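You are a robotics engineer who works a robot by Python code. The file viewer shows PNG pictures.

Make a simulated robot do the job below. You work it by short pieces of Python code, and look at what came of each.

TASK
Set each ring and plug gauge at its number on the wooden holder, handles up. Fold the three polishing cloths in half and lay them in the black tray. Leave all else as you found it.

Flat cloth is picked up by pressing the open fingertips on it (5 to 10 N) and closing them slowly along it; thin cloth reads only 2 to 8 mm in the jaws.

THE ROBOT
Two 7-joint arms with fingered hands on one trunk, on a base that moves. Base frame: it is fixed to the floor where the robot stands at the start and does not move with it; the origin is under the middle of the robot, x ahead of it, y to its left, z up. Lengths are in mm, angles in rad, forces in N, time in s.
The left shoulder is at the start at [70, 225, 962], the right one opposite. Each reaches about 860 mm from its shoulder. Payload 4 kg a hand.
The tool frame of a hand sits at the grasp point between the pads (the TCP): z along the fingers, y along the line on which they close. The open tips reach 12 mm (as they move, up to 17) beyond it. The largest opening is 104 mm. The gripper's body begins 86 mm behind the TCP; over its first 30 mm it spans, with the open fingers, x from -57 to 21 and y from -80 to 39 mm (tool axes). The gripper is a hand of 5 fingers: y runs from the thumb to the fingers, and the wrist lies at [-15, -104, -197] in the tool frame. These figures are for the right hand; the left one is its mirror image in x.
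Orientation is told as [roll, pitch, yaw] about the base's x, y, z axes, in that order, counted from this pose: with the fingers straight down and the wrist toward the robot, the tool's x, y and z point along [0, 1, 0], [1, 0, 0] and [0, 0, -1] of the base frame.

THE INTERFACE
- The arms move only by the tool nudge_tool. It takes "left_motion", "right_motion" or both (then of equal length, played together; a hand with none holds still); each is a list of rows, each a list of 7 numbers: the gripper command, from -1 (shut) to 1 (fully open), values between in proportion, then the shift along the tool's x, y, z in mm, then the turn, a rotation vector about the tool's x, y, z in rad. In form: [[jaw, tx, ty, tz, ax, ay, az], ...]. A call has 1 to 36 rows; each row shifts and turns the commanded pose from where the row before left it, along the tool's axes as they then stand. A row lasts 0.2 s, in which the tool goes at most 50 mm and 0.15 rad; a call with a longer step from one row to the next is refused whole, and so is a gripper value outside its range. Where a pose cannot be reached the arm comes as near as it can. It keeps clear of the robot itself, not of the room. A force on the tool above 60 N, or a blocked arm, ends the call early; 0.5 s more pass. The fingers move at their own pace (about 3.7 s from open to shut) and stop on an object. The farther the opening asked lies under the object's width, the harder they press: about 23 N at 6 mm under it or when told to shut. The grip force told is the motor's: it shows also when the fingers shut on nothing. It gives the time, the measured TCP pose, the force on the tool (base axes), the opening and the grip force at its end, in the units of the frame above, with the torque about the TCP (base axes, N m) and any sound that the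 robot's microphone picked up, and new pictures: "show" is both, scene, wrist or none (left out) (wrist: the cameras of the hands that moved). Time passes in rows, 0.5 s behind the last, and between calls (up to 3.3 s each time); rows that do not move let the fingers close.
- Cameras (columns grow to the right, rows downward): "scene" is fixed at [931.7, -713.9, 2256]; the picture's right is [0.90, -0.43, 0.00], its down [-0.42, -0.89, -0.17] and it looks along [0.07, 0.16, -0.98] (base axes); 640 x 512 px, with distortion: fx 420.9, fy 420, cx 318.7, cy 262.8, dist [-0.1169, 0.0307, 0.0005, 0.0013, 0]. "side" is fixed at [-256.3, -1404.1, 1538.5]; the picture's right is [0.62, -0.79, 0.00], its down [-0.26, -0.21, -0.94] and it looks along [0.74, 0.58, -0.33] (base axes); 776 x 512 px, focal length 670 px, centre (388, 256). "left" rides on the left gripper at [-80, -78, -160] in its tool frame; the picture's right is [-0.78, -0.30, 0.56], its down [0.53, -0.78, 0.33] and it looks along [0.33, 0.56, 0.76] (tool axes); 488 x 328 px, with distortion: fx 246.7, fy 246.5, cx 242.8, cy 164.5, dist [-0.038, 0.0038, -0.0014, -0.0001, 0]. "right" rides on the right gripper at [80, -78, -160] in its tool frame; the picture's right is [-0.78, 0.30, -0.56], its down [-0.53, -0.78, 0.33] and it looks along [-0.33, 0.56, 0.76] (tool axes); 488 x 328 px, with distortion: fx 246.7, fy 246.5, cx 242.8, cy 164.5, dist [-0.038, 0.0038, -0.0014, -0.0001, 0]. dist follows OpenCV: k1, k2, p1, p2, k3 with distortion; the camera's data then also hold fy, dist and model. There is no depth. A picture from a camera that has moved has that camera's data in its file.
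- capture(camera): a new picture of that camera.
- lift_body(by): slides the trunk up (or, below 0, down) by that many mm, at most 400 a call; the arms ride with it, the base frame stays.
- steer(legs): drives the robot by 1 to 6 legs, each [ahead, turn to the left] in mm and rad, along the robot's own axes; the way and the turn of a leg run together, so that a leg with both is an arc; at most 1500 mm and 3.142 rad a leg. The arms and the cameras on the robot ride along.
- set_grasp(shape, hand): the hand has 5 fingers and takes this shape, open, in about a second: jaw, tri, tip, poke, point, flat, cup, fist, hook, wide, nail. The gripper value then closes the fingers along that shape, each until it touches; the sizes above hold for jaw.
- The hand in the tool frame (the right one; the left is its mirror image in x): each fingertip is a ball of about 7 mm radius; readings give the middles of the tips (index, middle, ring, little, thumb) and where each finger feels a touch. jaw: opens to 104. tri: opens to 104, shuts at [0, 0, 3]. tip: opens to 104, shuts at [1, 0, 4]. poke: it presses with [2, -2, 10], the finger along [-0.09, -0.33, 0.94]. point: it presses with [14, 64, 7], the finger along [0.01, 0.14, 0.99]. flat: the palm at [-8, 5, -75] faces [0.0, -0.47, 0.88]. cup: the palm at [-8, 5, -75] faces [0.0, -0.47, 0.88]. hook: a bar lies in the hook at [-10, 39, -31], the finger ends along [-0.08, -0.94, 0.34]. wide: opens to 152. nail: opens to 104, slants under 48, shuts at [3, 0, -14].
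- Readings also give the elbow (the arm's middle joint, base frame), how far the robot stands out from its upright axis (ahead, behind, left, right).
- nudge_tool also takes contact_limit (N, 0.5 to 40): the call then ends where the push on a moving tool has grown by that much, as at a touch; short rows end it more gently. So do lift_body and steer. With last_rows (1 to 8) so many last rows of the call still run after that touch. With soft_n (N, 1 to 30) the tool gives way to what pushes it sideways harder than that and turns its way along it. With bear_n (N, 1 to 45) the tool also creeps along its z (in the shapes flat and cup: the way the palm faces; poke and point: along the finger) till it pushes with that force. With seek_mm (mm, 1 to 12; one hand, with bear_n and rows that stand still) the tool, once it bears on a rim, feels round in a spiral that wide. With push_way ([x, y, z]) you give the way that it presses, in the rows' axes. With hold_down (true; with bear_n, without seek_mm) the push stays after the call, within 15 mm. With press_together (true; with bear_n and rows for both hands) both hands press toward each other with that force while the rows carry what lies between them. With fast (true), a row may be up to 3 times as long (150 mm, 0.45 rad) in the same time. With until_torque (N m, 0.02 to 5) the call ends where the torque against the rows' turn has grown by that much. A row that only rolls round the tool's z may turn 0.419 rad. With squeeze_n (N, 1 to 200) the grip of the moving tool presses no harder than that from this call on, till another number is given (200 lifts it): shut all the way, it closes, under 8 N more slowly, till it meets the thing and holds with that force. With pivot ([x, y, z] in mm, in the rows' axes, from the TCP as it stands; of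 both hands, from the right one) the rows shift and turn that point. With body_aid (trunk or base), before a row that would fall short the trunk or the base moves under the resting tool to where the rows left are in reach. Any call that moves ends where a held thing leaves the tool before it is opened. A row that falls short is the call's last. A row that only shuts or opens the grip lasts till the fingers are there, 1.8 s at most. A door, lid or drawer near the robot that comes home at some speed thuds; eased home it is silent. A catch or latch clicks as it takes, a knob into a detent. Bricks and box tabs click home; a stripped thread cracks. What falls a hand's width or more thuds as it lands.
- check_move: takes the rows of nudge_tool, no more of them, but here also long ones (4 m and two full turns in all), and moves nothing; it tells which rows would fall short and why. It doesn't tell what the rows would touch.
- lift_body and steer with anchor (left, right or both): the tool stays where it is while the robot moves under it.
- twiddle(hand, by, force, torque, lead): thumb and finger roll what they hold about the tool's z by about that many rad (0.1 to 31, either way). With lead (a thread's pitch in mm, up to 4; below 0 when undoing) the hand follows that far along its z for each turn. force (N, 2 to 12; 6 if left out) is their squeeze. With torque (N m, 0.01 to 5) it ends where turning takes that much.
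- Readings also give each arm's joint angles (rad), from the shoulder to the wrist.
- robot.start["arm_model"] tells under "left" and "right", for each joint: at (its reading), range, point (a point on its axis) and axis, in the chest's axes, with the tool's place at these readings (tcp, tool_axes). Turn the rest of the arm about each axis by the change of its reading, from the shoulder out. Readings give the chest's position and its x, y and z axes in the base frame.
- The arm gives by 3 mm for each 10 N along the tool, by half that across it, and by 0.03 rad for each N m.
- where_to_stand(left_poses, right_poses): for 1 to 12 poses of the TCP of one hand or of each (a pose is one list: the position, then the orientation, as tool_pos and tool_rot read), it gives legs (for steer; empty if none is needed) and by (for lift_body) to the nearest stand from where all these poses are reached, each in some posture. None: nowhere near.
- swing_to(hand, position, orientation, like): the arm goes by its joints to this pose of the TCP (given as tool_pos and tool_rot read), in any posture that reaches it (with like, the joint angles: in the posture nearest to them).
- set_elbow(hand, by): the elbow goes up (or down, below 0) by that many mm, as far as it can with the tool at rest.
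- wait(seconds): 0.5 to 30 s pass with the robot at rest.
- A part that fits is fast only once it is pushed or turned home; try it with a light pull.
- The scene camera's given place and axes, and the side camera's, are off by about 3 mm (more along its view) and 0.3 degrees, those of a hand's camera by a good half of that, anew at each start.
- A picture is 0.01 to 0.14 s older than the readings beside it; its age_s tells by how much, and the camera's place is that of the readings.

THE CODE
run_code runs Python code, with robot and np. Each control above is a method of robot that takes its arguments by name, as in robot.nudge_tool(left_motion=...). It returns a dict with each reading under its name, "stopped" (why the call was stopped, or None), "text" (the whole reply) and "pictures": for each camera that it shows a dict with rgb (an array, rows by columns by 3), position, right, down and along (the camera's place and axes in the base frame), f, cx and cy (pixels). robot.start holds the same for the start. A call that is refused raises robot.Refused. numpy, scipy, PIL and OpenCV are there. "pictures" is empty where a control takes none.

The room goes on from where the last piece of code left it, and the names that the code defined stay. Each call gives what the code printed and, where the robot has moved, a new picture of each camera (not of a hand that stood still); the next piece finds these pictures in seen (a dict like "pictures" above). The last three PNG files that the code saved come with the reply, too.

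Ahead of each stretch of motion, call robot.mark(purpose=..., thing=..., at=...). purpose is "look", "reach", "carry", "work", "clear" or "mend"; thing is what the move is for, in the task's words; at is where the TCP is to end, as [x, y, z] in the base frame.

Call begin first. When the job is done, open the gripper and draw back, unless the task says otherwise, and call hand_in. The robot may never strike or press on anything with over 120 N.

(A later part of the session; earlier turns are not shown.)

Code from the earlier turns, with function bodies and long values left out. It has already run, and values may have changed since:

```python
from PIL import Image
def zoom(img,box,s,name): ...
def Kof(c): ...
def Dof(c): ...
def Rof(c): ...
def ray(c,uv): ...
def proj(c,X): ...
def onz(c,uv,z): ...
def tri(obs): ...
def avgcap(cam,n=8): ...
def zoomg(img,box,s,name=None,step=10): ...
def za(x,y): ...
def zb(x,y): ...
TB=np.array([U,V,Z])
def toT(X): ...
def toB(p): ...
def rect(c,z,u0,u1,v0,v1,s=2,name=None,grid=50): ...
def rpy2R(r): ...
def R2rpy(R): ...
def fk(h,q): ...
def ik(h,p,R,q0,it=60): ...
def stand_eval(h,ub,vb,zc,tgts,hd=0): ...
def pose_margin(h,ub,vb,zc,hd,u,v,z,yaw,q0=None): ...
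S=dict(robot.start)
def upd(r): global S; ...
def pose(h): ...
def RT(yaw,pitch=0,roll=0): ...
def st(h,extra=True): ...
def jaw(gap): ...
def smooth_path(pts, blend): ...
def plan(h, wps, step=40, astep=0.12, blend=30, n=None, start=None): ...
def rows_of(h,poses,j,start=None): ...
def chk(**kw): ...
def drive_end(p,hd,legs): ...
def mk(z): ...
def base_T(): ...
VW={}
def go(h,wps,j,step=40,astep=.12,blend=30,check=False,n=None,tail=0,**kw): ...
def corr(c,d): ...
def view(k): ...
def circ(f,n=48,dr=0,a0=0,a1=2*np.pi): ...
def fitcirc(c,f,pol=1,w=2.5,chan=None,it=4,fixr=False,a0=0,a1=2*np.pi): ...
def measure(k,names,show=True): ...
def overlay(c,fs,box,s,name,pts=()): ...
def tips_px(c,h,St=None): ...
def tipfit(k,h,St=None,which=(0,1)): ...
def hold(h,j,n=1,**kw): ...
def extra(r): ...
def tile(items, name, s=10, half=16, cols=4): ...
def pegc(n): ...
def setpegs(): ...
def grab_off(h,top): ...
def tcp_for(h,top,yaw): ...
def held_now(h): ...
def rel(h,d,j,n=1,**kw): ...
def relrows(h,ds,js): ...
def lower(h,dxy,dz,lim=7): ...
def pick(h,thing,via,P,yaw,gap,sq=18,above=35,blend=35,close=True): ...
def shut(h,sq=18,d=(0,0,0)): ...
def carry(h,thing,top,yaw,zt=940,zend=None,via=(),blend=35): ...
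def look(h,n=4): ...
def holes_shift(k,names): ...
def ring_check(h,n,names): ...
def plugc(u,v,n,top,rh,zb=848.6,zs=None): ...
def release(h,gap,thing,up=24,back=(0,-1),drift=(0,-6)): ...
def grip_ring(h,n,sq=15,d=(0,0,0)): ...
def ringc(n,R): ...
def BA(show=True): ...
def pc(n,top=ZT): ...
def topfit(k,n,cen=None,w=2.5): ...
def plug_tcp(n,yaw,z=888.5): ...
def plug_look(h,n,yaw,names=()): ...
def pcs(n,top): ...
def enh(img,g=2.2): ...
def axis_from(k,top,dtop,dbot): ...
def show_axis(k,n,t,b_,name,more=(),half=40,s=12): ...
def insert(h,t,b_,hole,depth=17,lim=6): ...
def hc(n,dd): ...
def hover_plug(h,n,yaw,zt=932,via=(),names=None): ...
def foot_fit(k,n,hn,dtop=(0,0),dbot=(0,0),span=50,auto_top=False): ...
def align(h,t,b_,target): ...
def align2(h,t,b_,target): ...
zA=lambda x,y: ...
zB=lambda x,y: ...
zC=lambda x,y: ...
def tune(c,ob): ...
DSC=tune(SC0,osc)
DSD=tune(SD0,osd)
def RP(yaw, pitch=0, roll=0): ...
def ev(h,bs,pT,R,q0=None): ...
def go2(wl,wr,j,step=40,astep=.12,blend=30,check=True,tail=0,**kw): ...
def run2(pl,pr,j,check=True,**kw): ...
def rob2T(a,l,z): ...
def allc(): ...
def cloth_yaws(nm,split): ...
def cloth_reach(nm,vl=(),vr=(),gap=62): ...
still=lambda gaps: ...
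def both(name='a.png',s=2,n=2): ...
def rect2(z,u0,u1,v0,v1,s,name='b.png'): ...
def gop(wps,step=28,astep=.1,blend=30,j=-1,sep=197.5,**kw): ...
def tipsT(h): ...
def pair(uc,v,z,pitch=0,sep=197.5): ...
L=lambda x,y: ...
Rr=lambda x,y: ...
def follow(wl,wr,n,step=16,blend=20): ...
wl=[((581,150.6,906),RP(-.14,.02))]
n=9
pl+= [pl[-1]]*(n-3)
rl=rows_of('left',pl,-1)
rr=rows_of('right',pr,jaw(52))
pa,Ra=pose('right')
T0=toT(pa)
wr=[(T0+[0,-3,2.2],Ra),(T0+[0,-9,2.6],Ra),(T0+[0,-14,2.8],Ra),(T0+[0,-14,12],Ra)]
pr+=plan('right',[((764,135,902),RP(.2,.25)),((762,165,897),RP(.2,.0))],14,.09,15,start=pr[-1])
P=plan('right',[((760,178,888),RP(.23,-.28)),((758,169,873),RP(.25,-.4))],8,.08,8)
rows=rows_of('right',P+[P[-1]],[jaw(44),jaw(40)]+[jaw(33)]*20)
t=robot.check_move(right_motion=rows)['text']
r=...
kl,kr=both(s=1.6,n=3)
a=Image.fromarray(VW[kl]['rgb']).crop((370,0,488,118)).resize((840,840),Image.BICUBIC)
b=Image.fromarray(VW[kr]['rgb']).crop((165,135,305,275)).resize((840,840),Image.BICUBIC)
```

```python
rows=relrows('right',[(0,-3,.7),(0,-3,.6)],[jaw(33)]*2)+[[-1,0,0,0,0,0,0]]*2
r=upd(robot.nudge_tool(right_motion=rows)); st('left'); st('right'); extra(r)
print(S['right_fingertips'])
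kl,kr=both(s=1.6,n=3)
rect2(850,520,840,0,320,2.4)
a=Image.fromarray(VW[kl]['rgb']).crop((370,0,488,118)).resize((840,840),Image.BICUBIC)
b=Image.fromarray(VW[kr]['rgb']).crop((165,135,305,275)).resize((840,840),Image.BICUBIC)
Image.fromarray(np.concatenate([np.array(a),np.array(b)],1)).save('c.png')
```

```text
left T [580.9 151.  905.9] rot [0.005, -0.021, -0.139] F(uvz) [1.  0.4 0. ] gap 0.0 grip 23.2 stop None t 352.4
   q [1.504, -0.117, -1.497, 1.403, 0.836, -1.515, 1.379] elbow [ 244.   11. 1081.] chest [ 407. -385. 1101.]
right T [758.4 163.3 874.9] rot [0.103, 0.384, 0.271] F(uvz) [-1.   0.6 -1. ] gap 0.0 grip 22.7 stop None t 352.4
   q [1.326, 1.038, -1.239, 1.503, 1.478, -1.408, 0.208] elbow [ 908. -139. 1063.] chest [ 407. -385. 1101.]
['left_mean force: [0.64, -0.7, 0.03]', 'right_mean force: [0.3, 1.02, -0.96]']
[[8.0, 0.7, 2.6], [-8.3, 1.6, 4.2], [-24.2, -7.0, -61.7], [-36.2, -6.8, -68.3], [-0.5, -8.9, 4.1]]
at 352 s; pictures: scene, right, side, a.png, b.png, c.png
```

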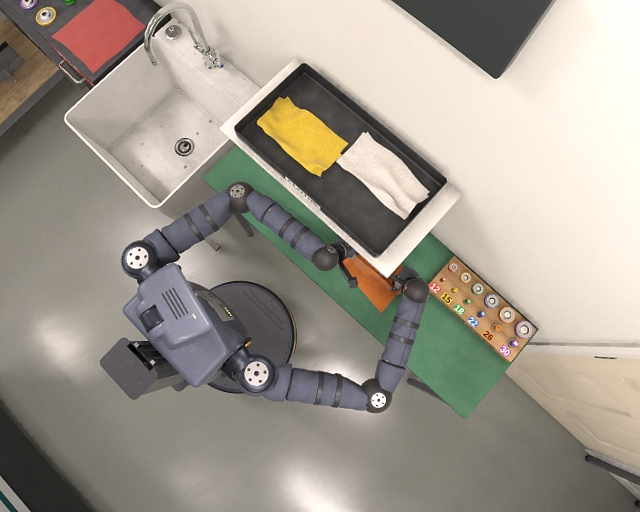

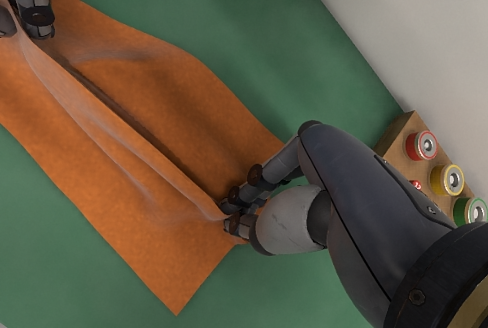

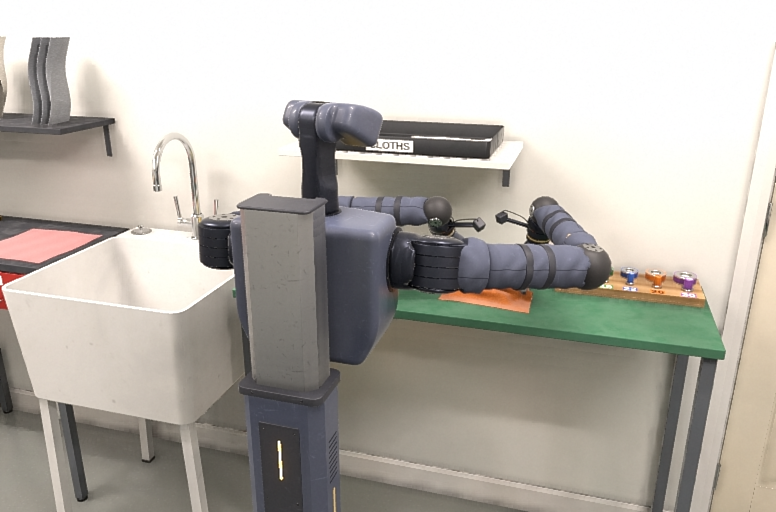

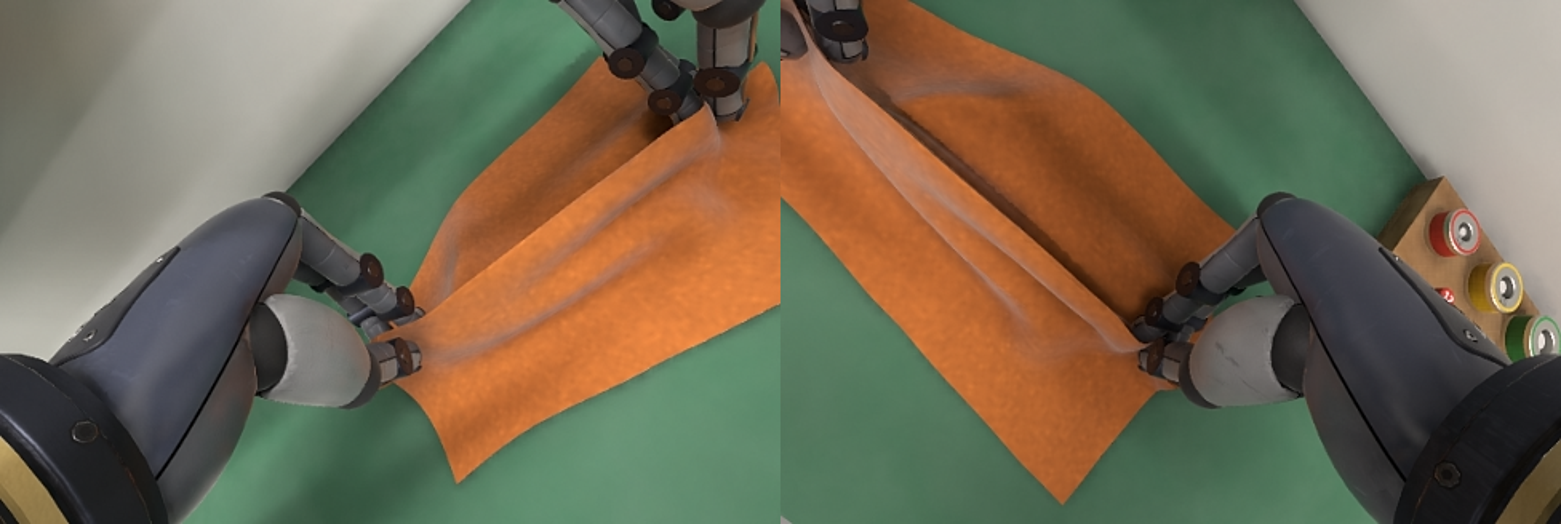

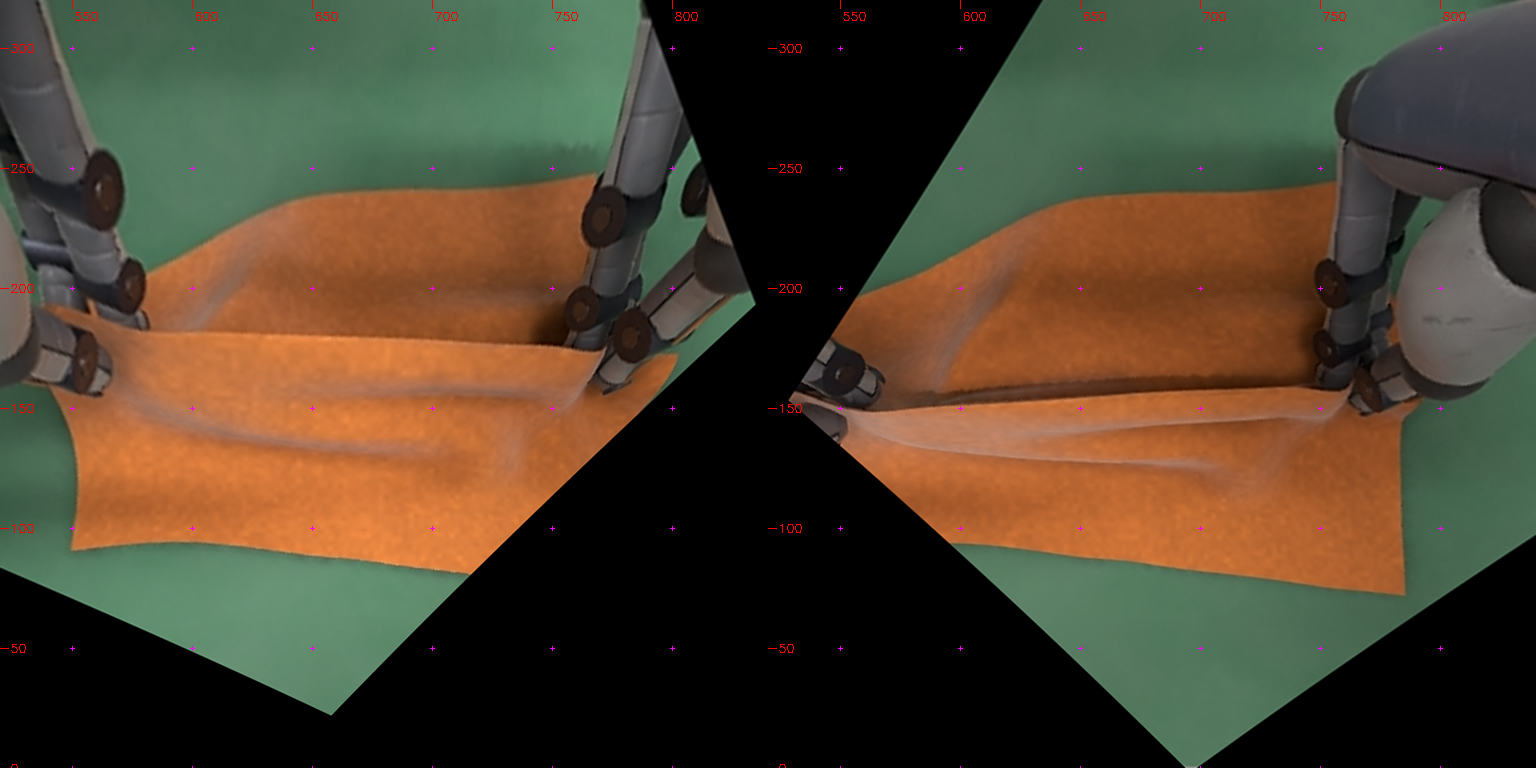

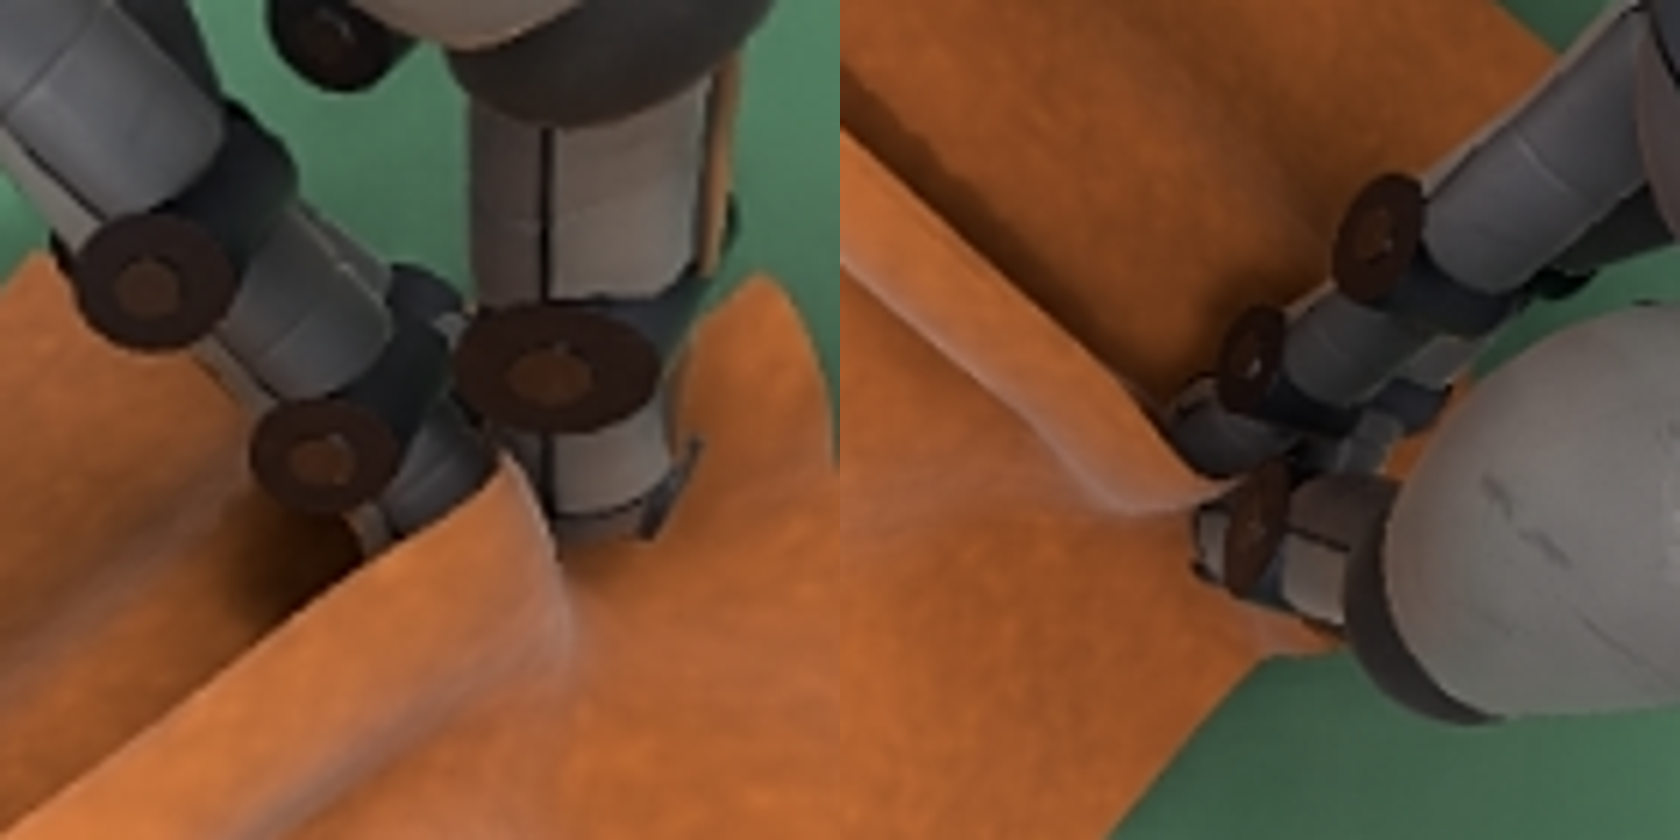

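```python
robot.mark(purpose='work',thing='orange polishing cloth (fold)',at=toB([581,150,940]).tolist())
YS=.2; SEP=179
wl=[((581,151,910),RP(-.17,0)),((581,152,932),RP(-YS,0))]
wr=[((759.5,159,902),RP(.23,-.22)),((760,153,932),RP(YS,0))]
n=8
pr=plan('right',wr,10,.08,10,n); pl=plan('left',wl,10,.08,10,n)
print([round(np.linalg.norm(a[0]-b[0]),1) for a,b in zip(pl,pr)])
r=run2(pl+[pl[-1]],pr+[pr[-1]],-1)
print(S['left_fingertips'],S['right_fingertips'])
kl,kr=both(s=1.6,n=2)
rect2(850,520,840,0,320,2.4)
rect(corr(avgcap('scene',4),DSC),850,520,840,0,320,2.4,'c.png')
```

```text
[np.float64(180.3), np.float64(179.8), np.float64(179.5), np.float64(179.3), np.float64(179.1), np.float64(179.0), np.float64(179.0), np.float64(179.0)]
left T [580.9 152.3 931.7] rot [-0.007, 0.0, -0.202] F(uvz) [ 2.8 -0.7 -2. ] gap 0.0 grip 23.6 stop None t 354.5
   q [1.578, -0.096, -1.496, 1.4, 0.944, -1.466, 1.314] elbow [ 237.   12. 1106.] chest [ 407. -385. 1102.]
right T [759.5 153.  931.8] rot [-0.004, 0.0, 0.199] F(uvz) [-2.   0.1 -3.2] gap 0.0 grip 23.1 stop None t 354.5
   q [1.293, 1.293, -1.159, 1.902, 1.292, -1.133, 0.421] elbow [ 946. -214. 1080.] chest [ 407. -385. 1102.]
[]
[[-10.3, 4.1, 4.6], [8.7, 6.2, 4.9], [24.5, -2.8, -66.5], [35.7, -5.0, -69.6], [-0.2, -9.4, 4.0]] [[8.0, 0.7, 2.6], [-8.3, 1.6, 4.2], [-24.9, -4.8, -65.4], [-37.1, -4.5, -71.1], [-0.5, -8.9, 4.1]]
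at 355 s; pictures: scene, right, left, side, a.png, b.png, c.png
```

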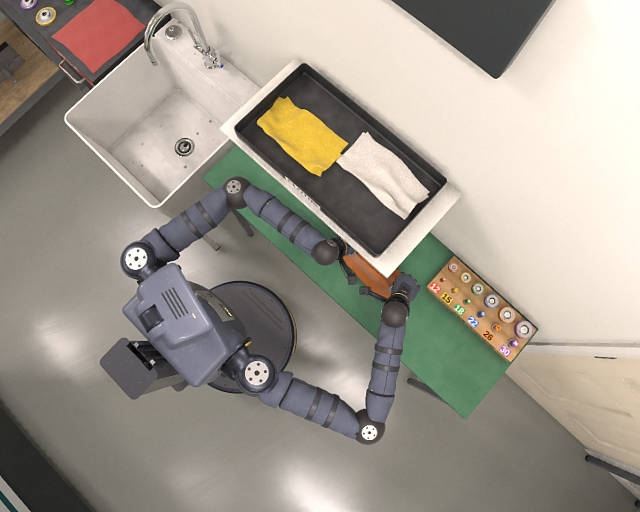

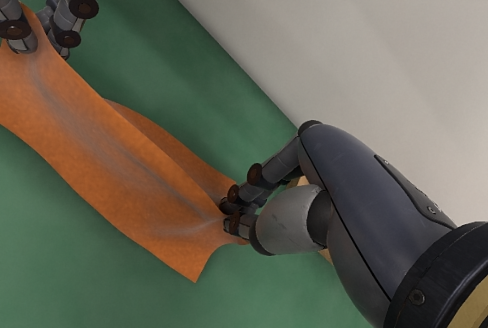

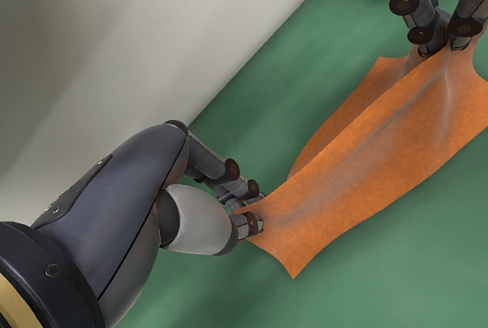

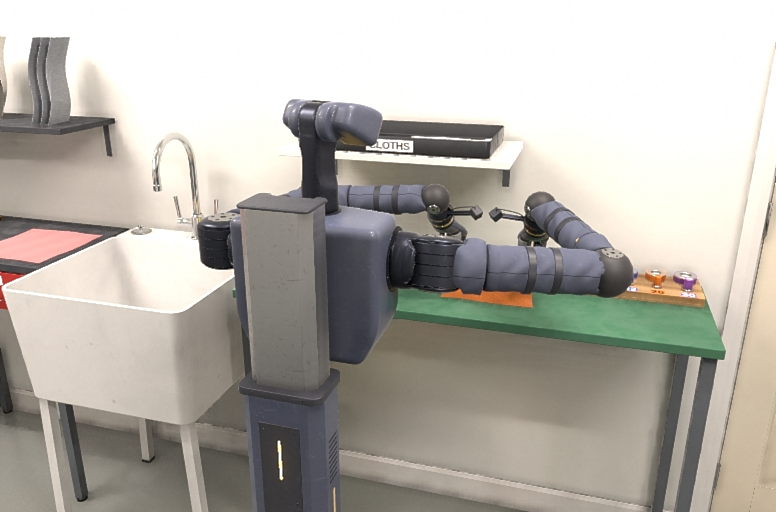

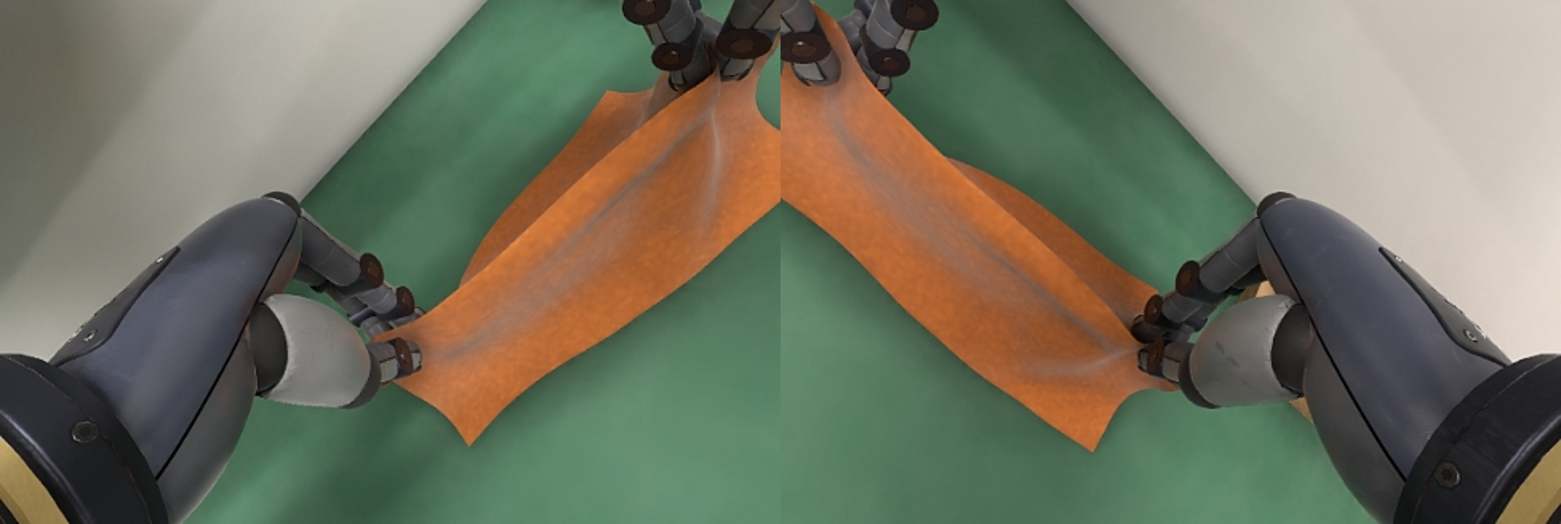

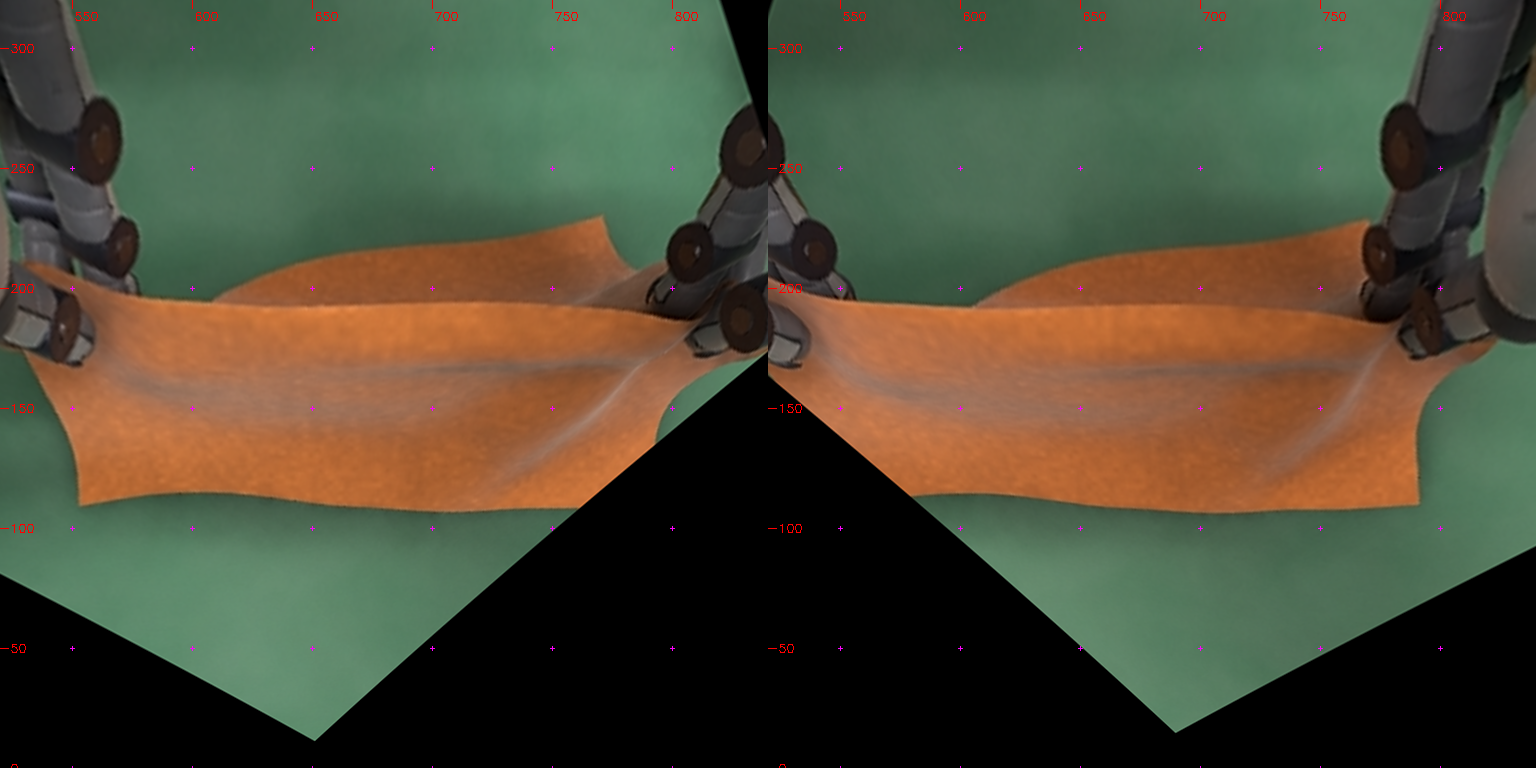

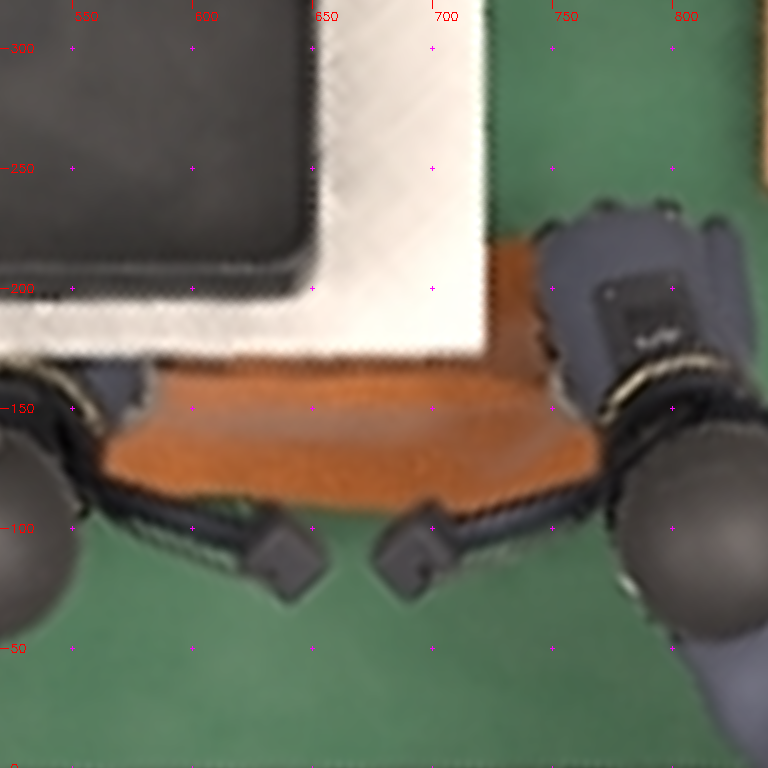

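```python
robot.mark(purpose='carry',thing='orange polishing cloth',at=toB([531-SEP/2,222,1254]).tolist())
r=gop([(668,146,955,0),(655,115,974,0),(531,22,985,0)],step=26,blend=20,sep=SEP)
if r is not None and r['stopped'] is None:
    r=upd(robot.lift_body(by=338)); st('left'); st('right'); extra(r)
kl,kr=both(s=1.6)
sd=avgcap('side',3); Image.fromarray(sd['rgb']).crop((380,70,560,190)).resize((1260,840),Image.BICUBIC).save('b.png')
```

```text
left T [441.3  21.2 985.9] rot [0.003, 0.0, -0.201] F(uvz) [ 1.9  2.1 -0.3] gap 0.0 grip 23.1 stop None t 356.9
   q [1.716, 0.293, -1.408, 2.169, 1.154, -1.726, 1.621] elbow [ 109.    5. 1151.] chest [ 407. -385. 1102.]
right T [621.   22.6 985.4] rot [0.004, 0.0, 0.196] F(uvz) [-2.4  1.3 -1. ] gap 0.0 grip 22.6 stop None t 356.9
   q [1.456, 1.201, -1.087, 2.452, 1.283, -1.504, 1.016] elbow [ 935. -184. 1095.] chest [ 407. -385. 1102.]
[]
left T [ 442.6   21.7 1322.7] rot [0.005, 0.004, -0.202] F(uvz) [ 0.8 -0.7 -0.6] gap 0.0 grip 24.1 stop None t 361.7
   q [1.733, 0.29, -1.417, 2.162, 1.168, -1.714, 1.623] elbow [ 109.    4. 1492.] chest [ 407. -385. 1437.]
right T [ 621.2   22.7 1323. ] rot [0.004, 0.002, 0.197] F(uvz) [-0.6 -0.3 -1.6] gap 0.0 grip 23.3 stop None t 361.7
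   q [1.484, 1.203, -1.107, 2.449, 1.295, -1.501, 1.016] elbow [ 935. -184. 1434.] chest [ 407. -385. 1437.]
[]
at 362 s; pictures: scene, right, left, side, a.png, b.png
```

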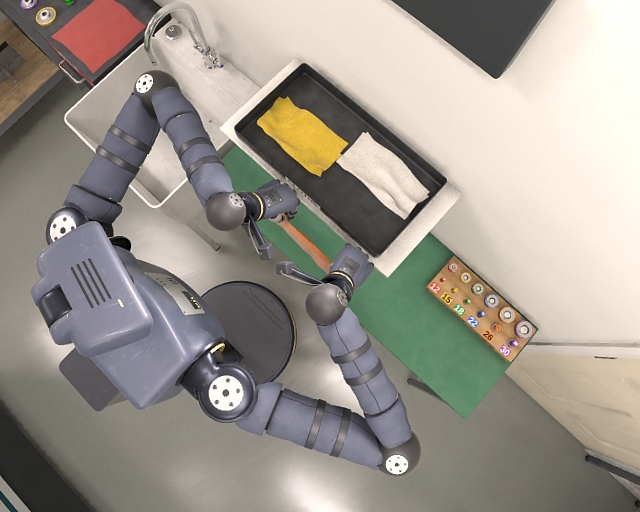

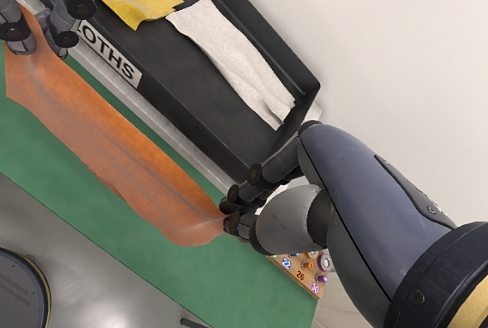

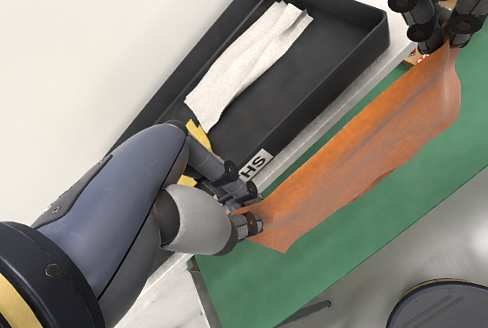

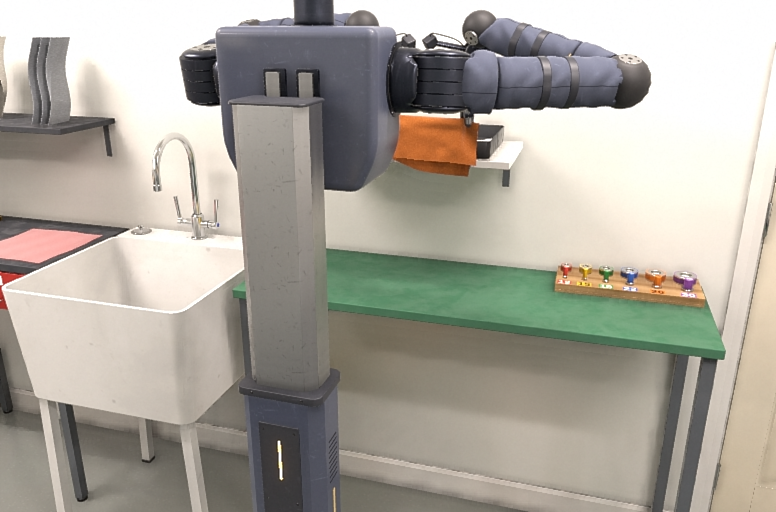

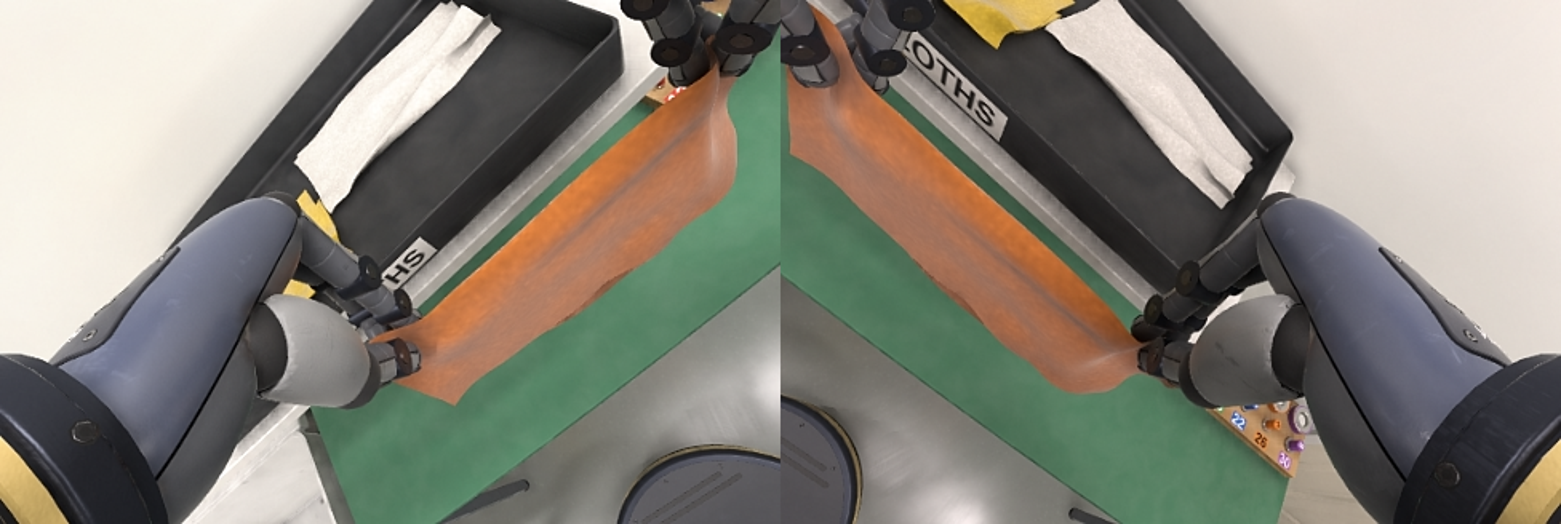

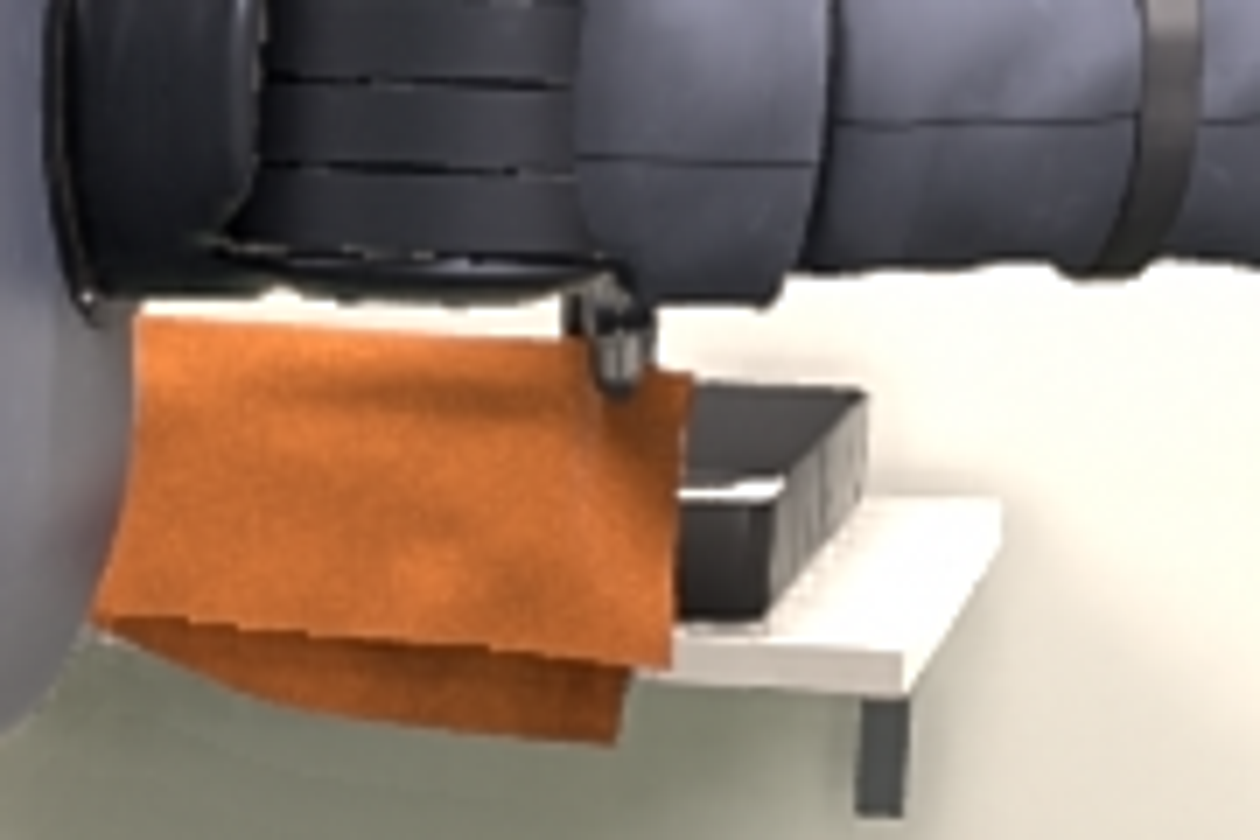

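```python
rect(corr(avgcap('scene',4),DSC),1215,380,700,-40,160,3.5,'c.png')
rect2(1218,380,700,-60,140,2.4)
sdc=corr(sd,DSD)
def onv(cam,uv,v):
    d=ray(cam,uv); p=toT(cam['position']); dd=TB@d; return (p+dd*(v-p[1])/dd[1]).round(0)
for nm,(x,y) in {'crest R':(692,372),'front R':(672,668),'back R':(615,745),'back mid':(350,718),'front mid':(350,638),'left':(95,615),'crest L':(140,318)}.items():
    print(nm,onv(sdc,(380+x/7-.5,70+y/7-.5),22))
```

```text
crest R [ 647.   22. 1317.]
front R [ 645.   22. 1222.]
back R [ 627.   22. 1195.]
back mid [ 538.   22. 1198.]
front mid [ 537.   22. 1225.]
left [ 449.   22. 1228.]
crest L [ 464.   22. 1327.]
at 362 s; pictures: c.png, b.png
```

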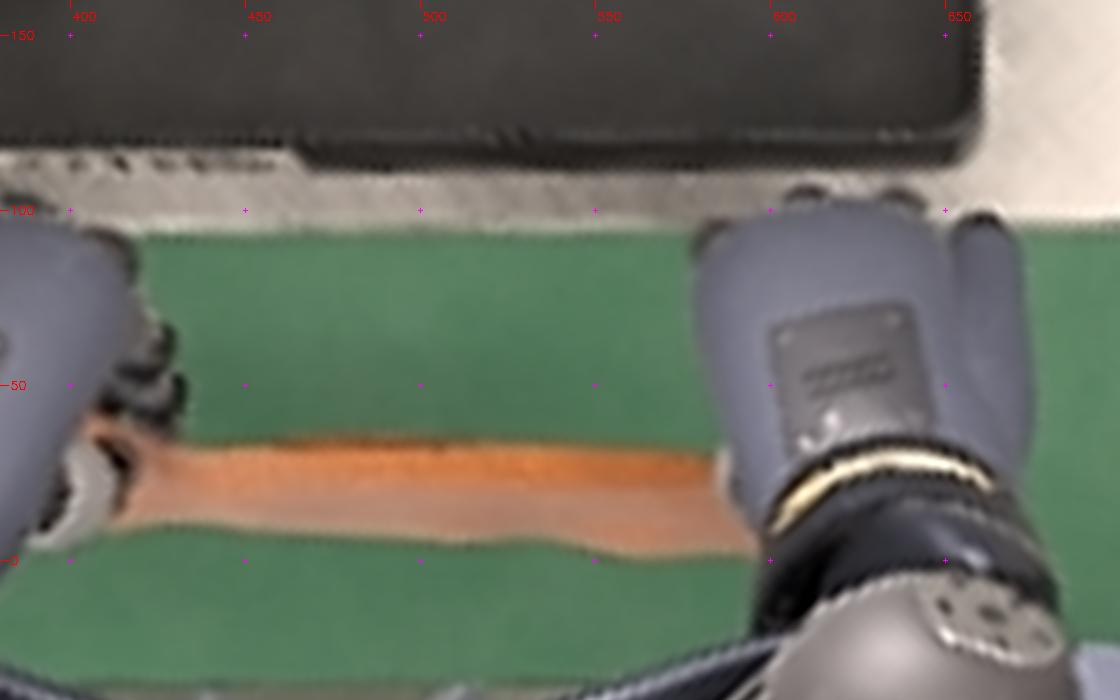

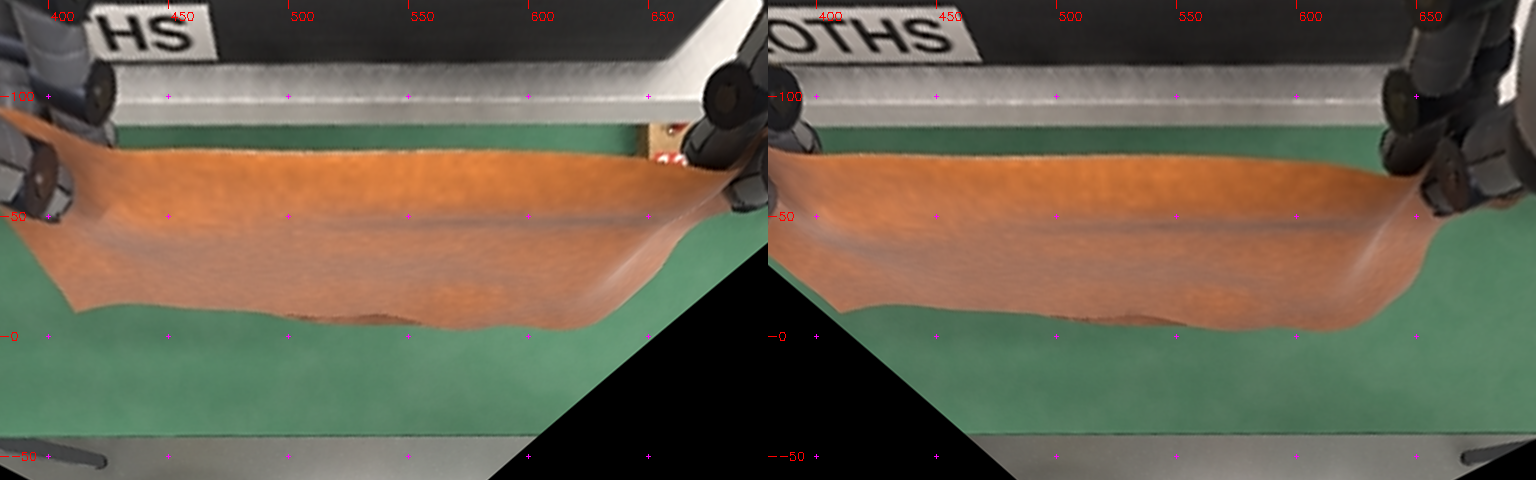

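```python
r=gop([(531,40,1402,0),(531,138,1402,0),(531,138,1362,0)],step=26,blend=25,tail=2,sep=SEP)
kl,kr=both(s=1.6,n=1)
rect2(1236,380,700,60,260,2.4)
```

```text
left T [ 440.5  138.  1362.7] rot [0.0, -0.003, -0.192] F(uvz) [ 1.5 -0.5 -0.2] gap 0.0 grip 22.8 stop None t 364.3
   q [1.73, 0.307, -1.379, 1.787, 1.145, -1.587, 1.26] elbow [ 103.    3. 1495.] chest [ 407. -385. 1440.]
right T [ 620.   137.9 1362.6] rot [-0.003, -0.003, 0.196] F(uvz) [-1.2 -0.5 -3.3] gap 0.0 grip 23.3 stop None t 364.3
   q [1.517, 0.965, -1.103, 2.019, 1.25, -1.52, 0.787] elbow [ 896. -117. 1438.] chest [ 407. -385. 1440.]
['left_mean force: [-0.17, -2.07, -0.57]', 'right_mean force: [-1.09, 0.9, -2.28]']
at 364 s; pictures: scene, right, left, side, a.png, b.png
```

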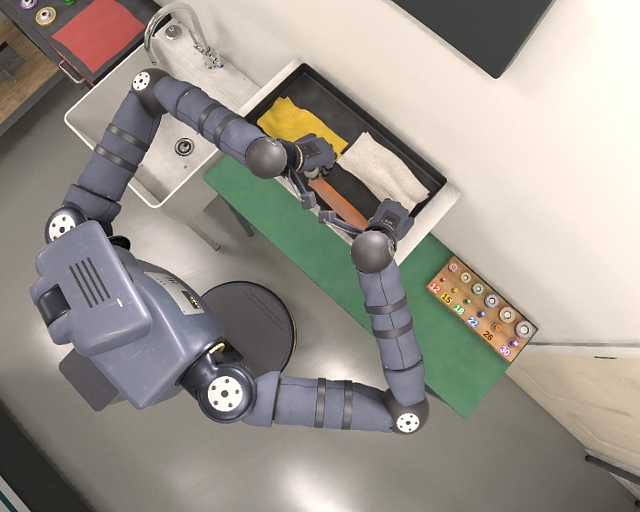

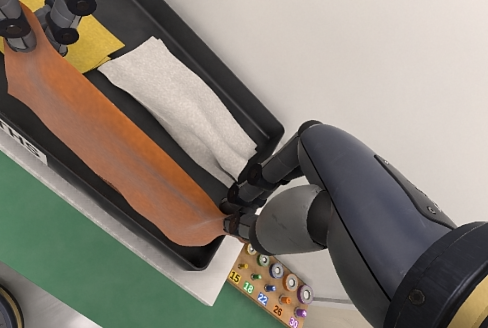

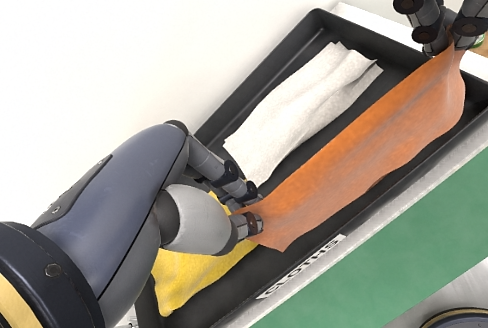

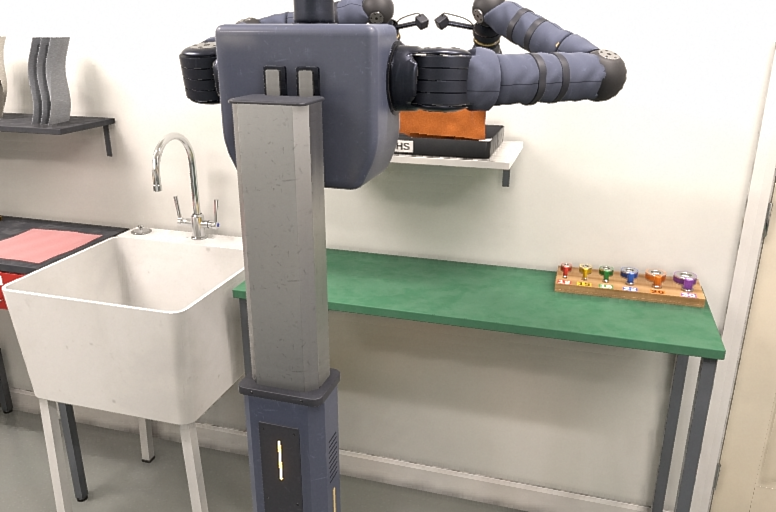

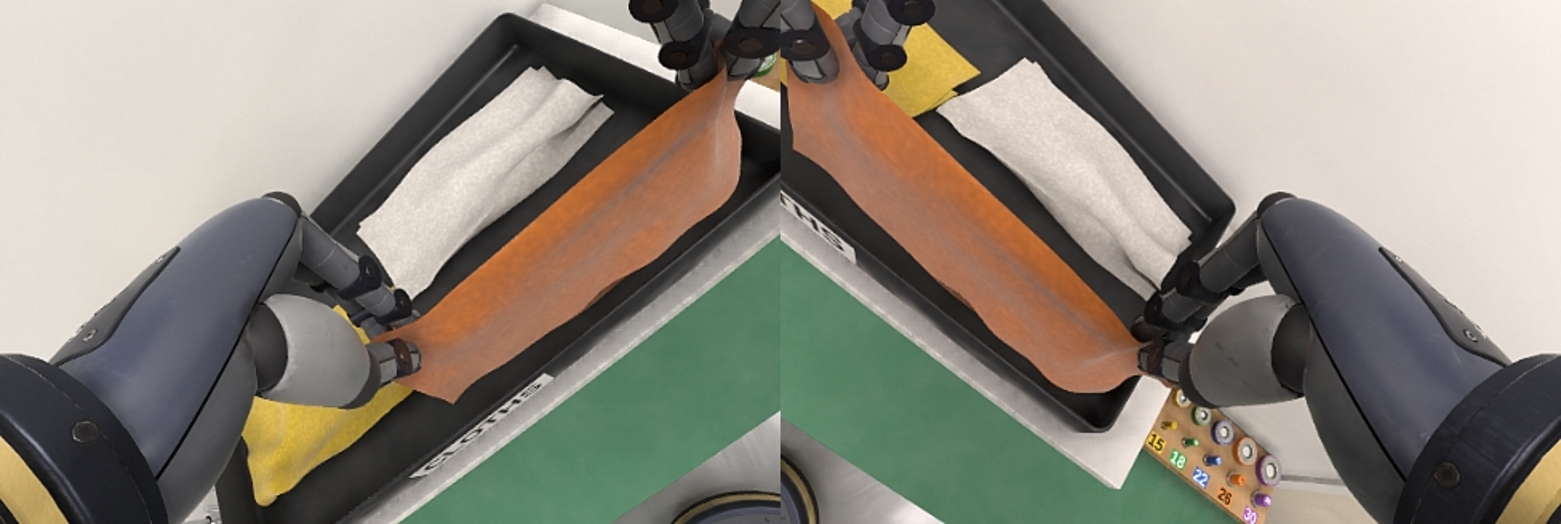

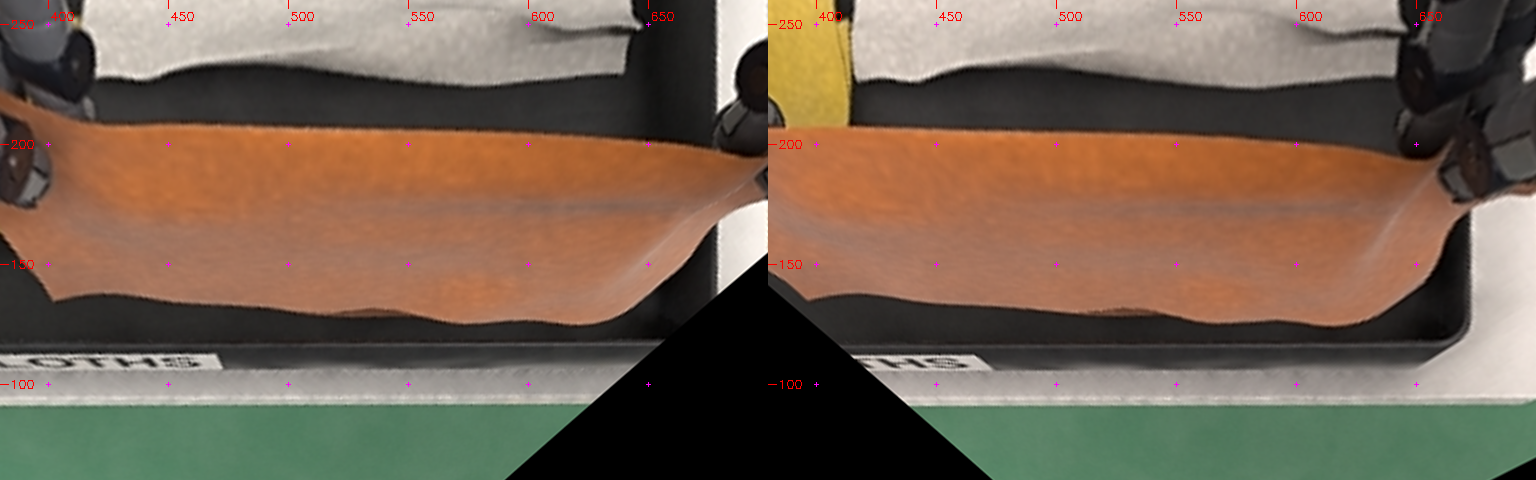

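```python
r=gop([(531,135,1351,0),(531,143,1338,-.02),(531,156,1324,-.05),(531,180,1313,-.12),(531,204,1295,-.22),(531,222,1274,-.3),(531,229,1259,-.34)],step=12,blend=8,tail=1,sep=SEP)
kl,kr=both(s=1.6)
rect2(1227,380,700,90,290,2.4)
rect(corr(avgcap('scene',4),DSC),1226,380,700,90,380,3,'c.png')
```

```text
left T [ 442.3  227.9 1259.4] rot [-0.07, 0.33, -0.214] F(uvz) [ 0.3 -1.  -0.5] gap 0.0 grip 22.8 stop None t 368.4
   q [1.553, 0.14, -1.41, 1.136, 1.306, -1.442, 0.817] elbow [ 159.   16. 1438.] chest [ 407. -385. 1440.]
right T [ 620.5  228.2 1259. ] rot [0.072, 0.333, 0.213] F(uvz) [-1.9  0.3 -1.5] gap 0.0 grip 22.9 stop None t 368.4
   q [1.431, 0.672, -1.222, 1.377, 1.328, -1.497, 0.473] elbow [ 825.  -50. 1409.] chest [ 407. -385. 1440.]
[]
at 368 s; pictures: scene, right, left, side, a.png, b.png, c.png
```

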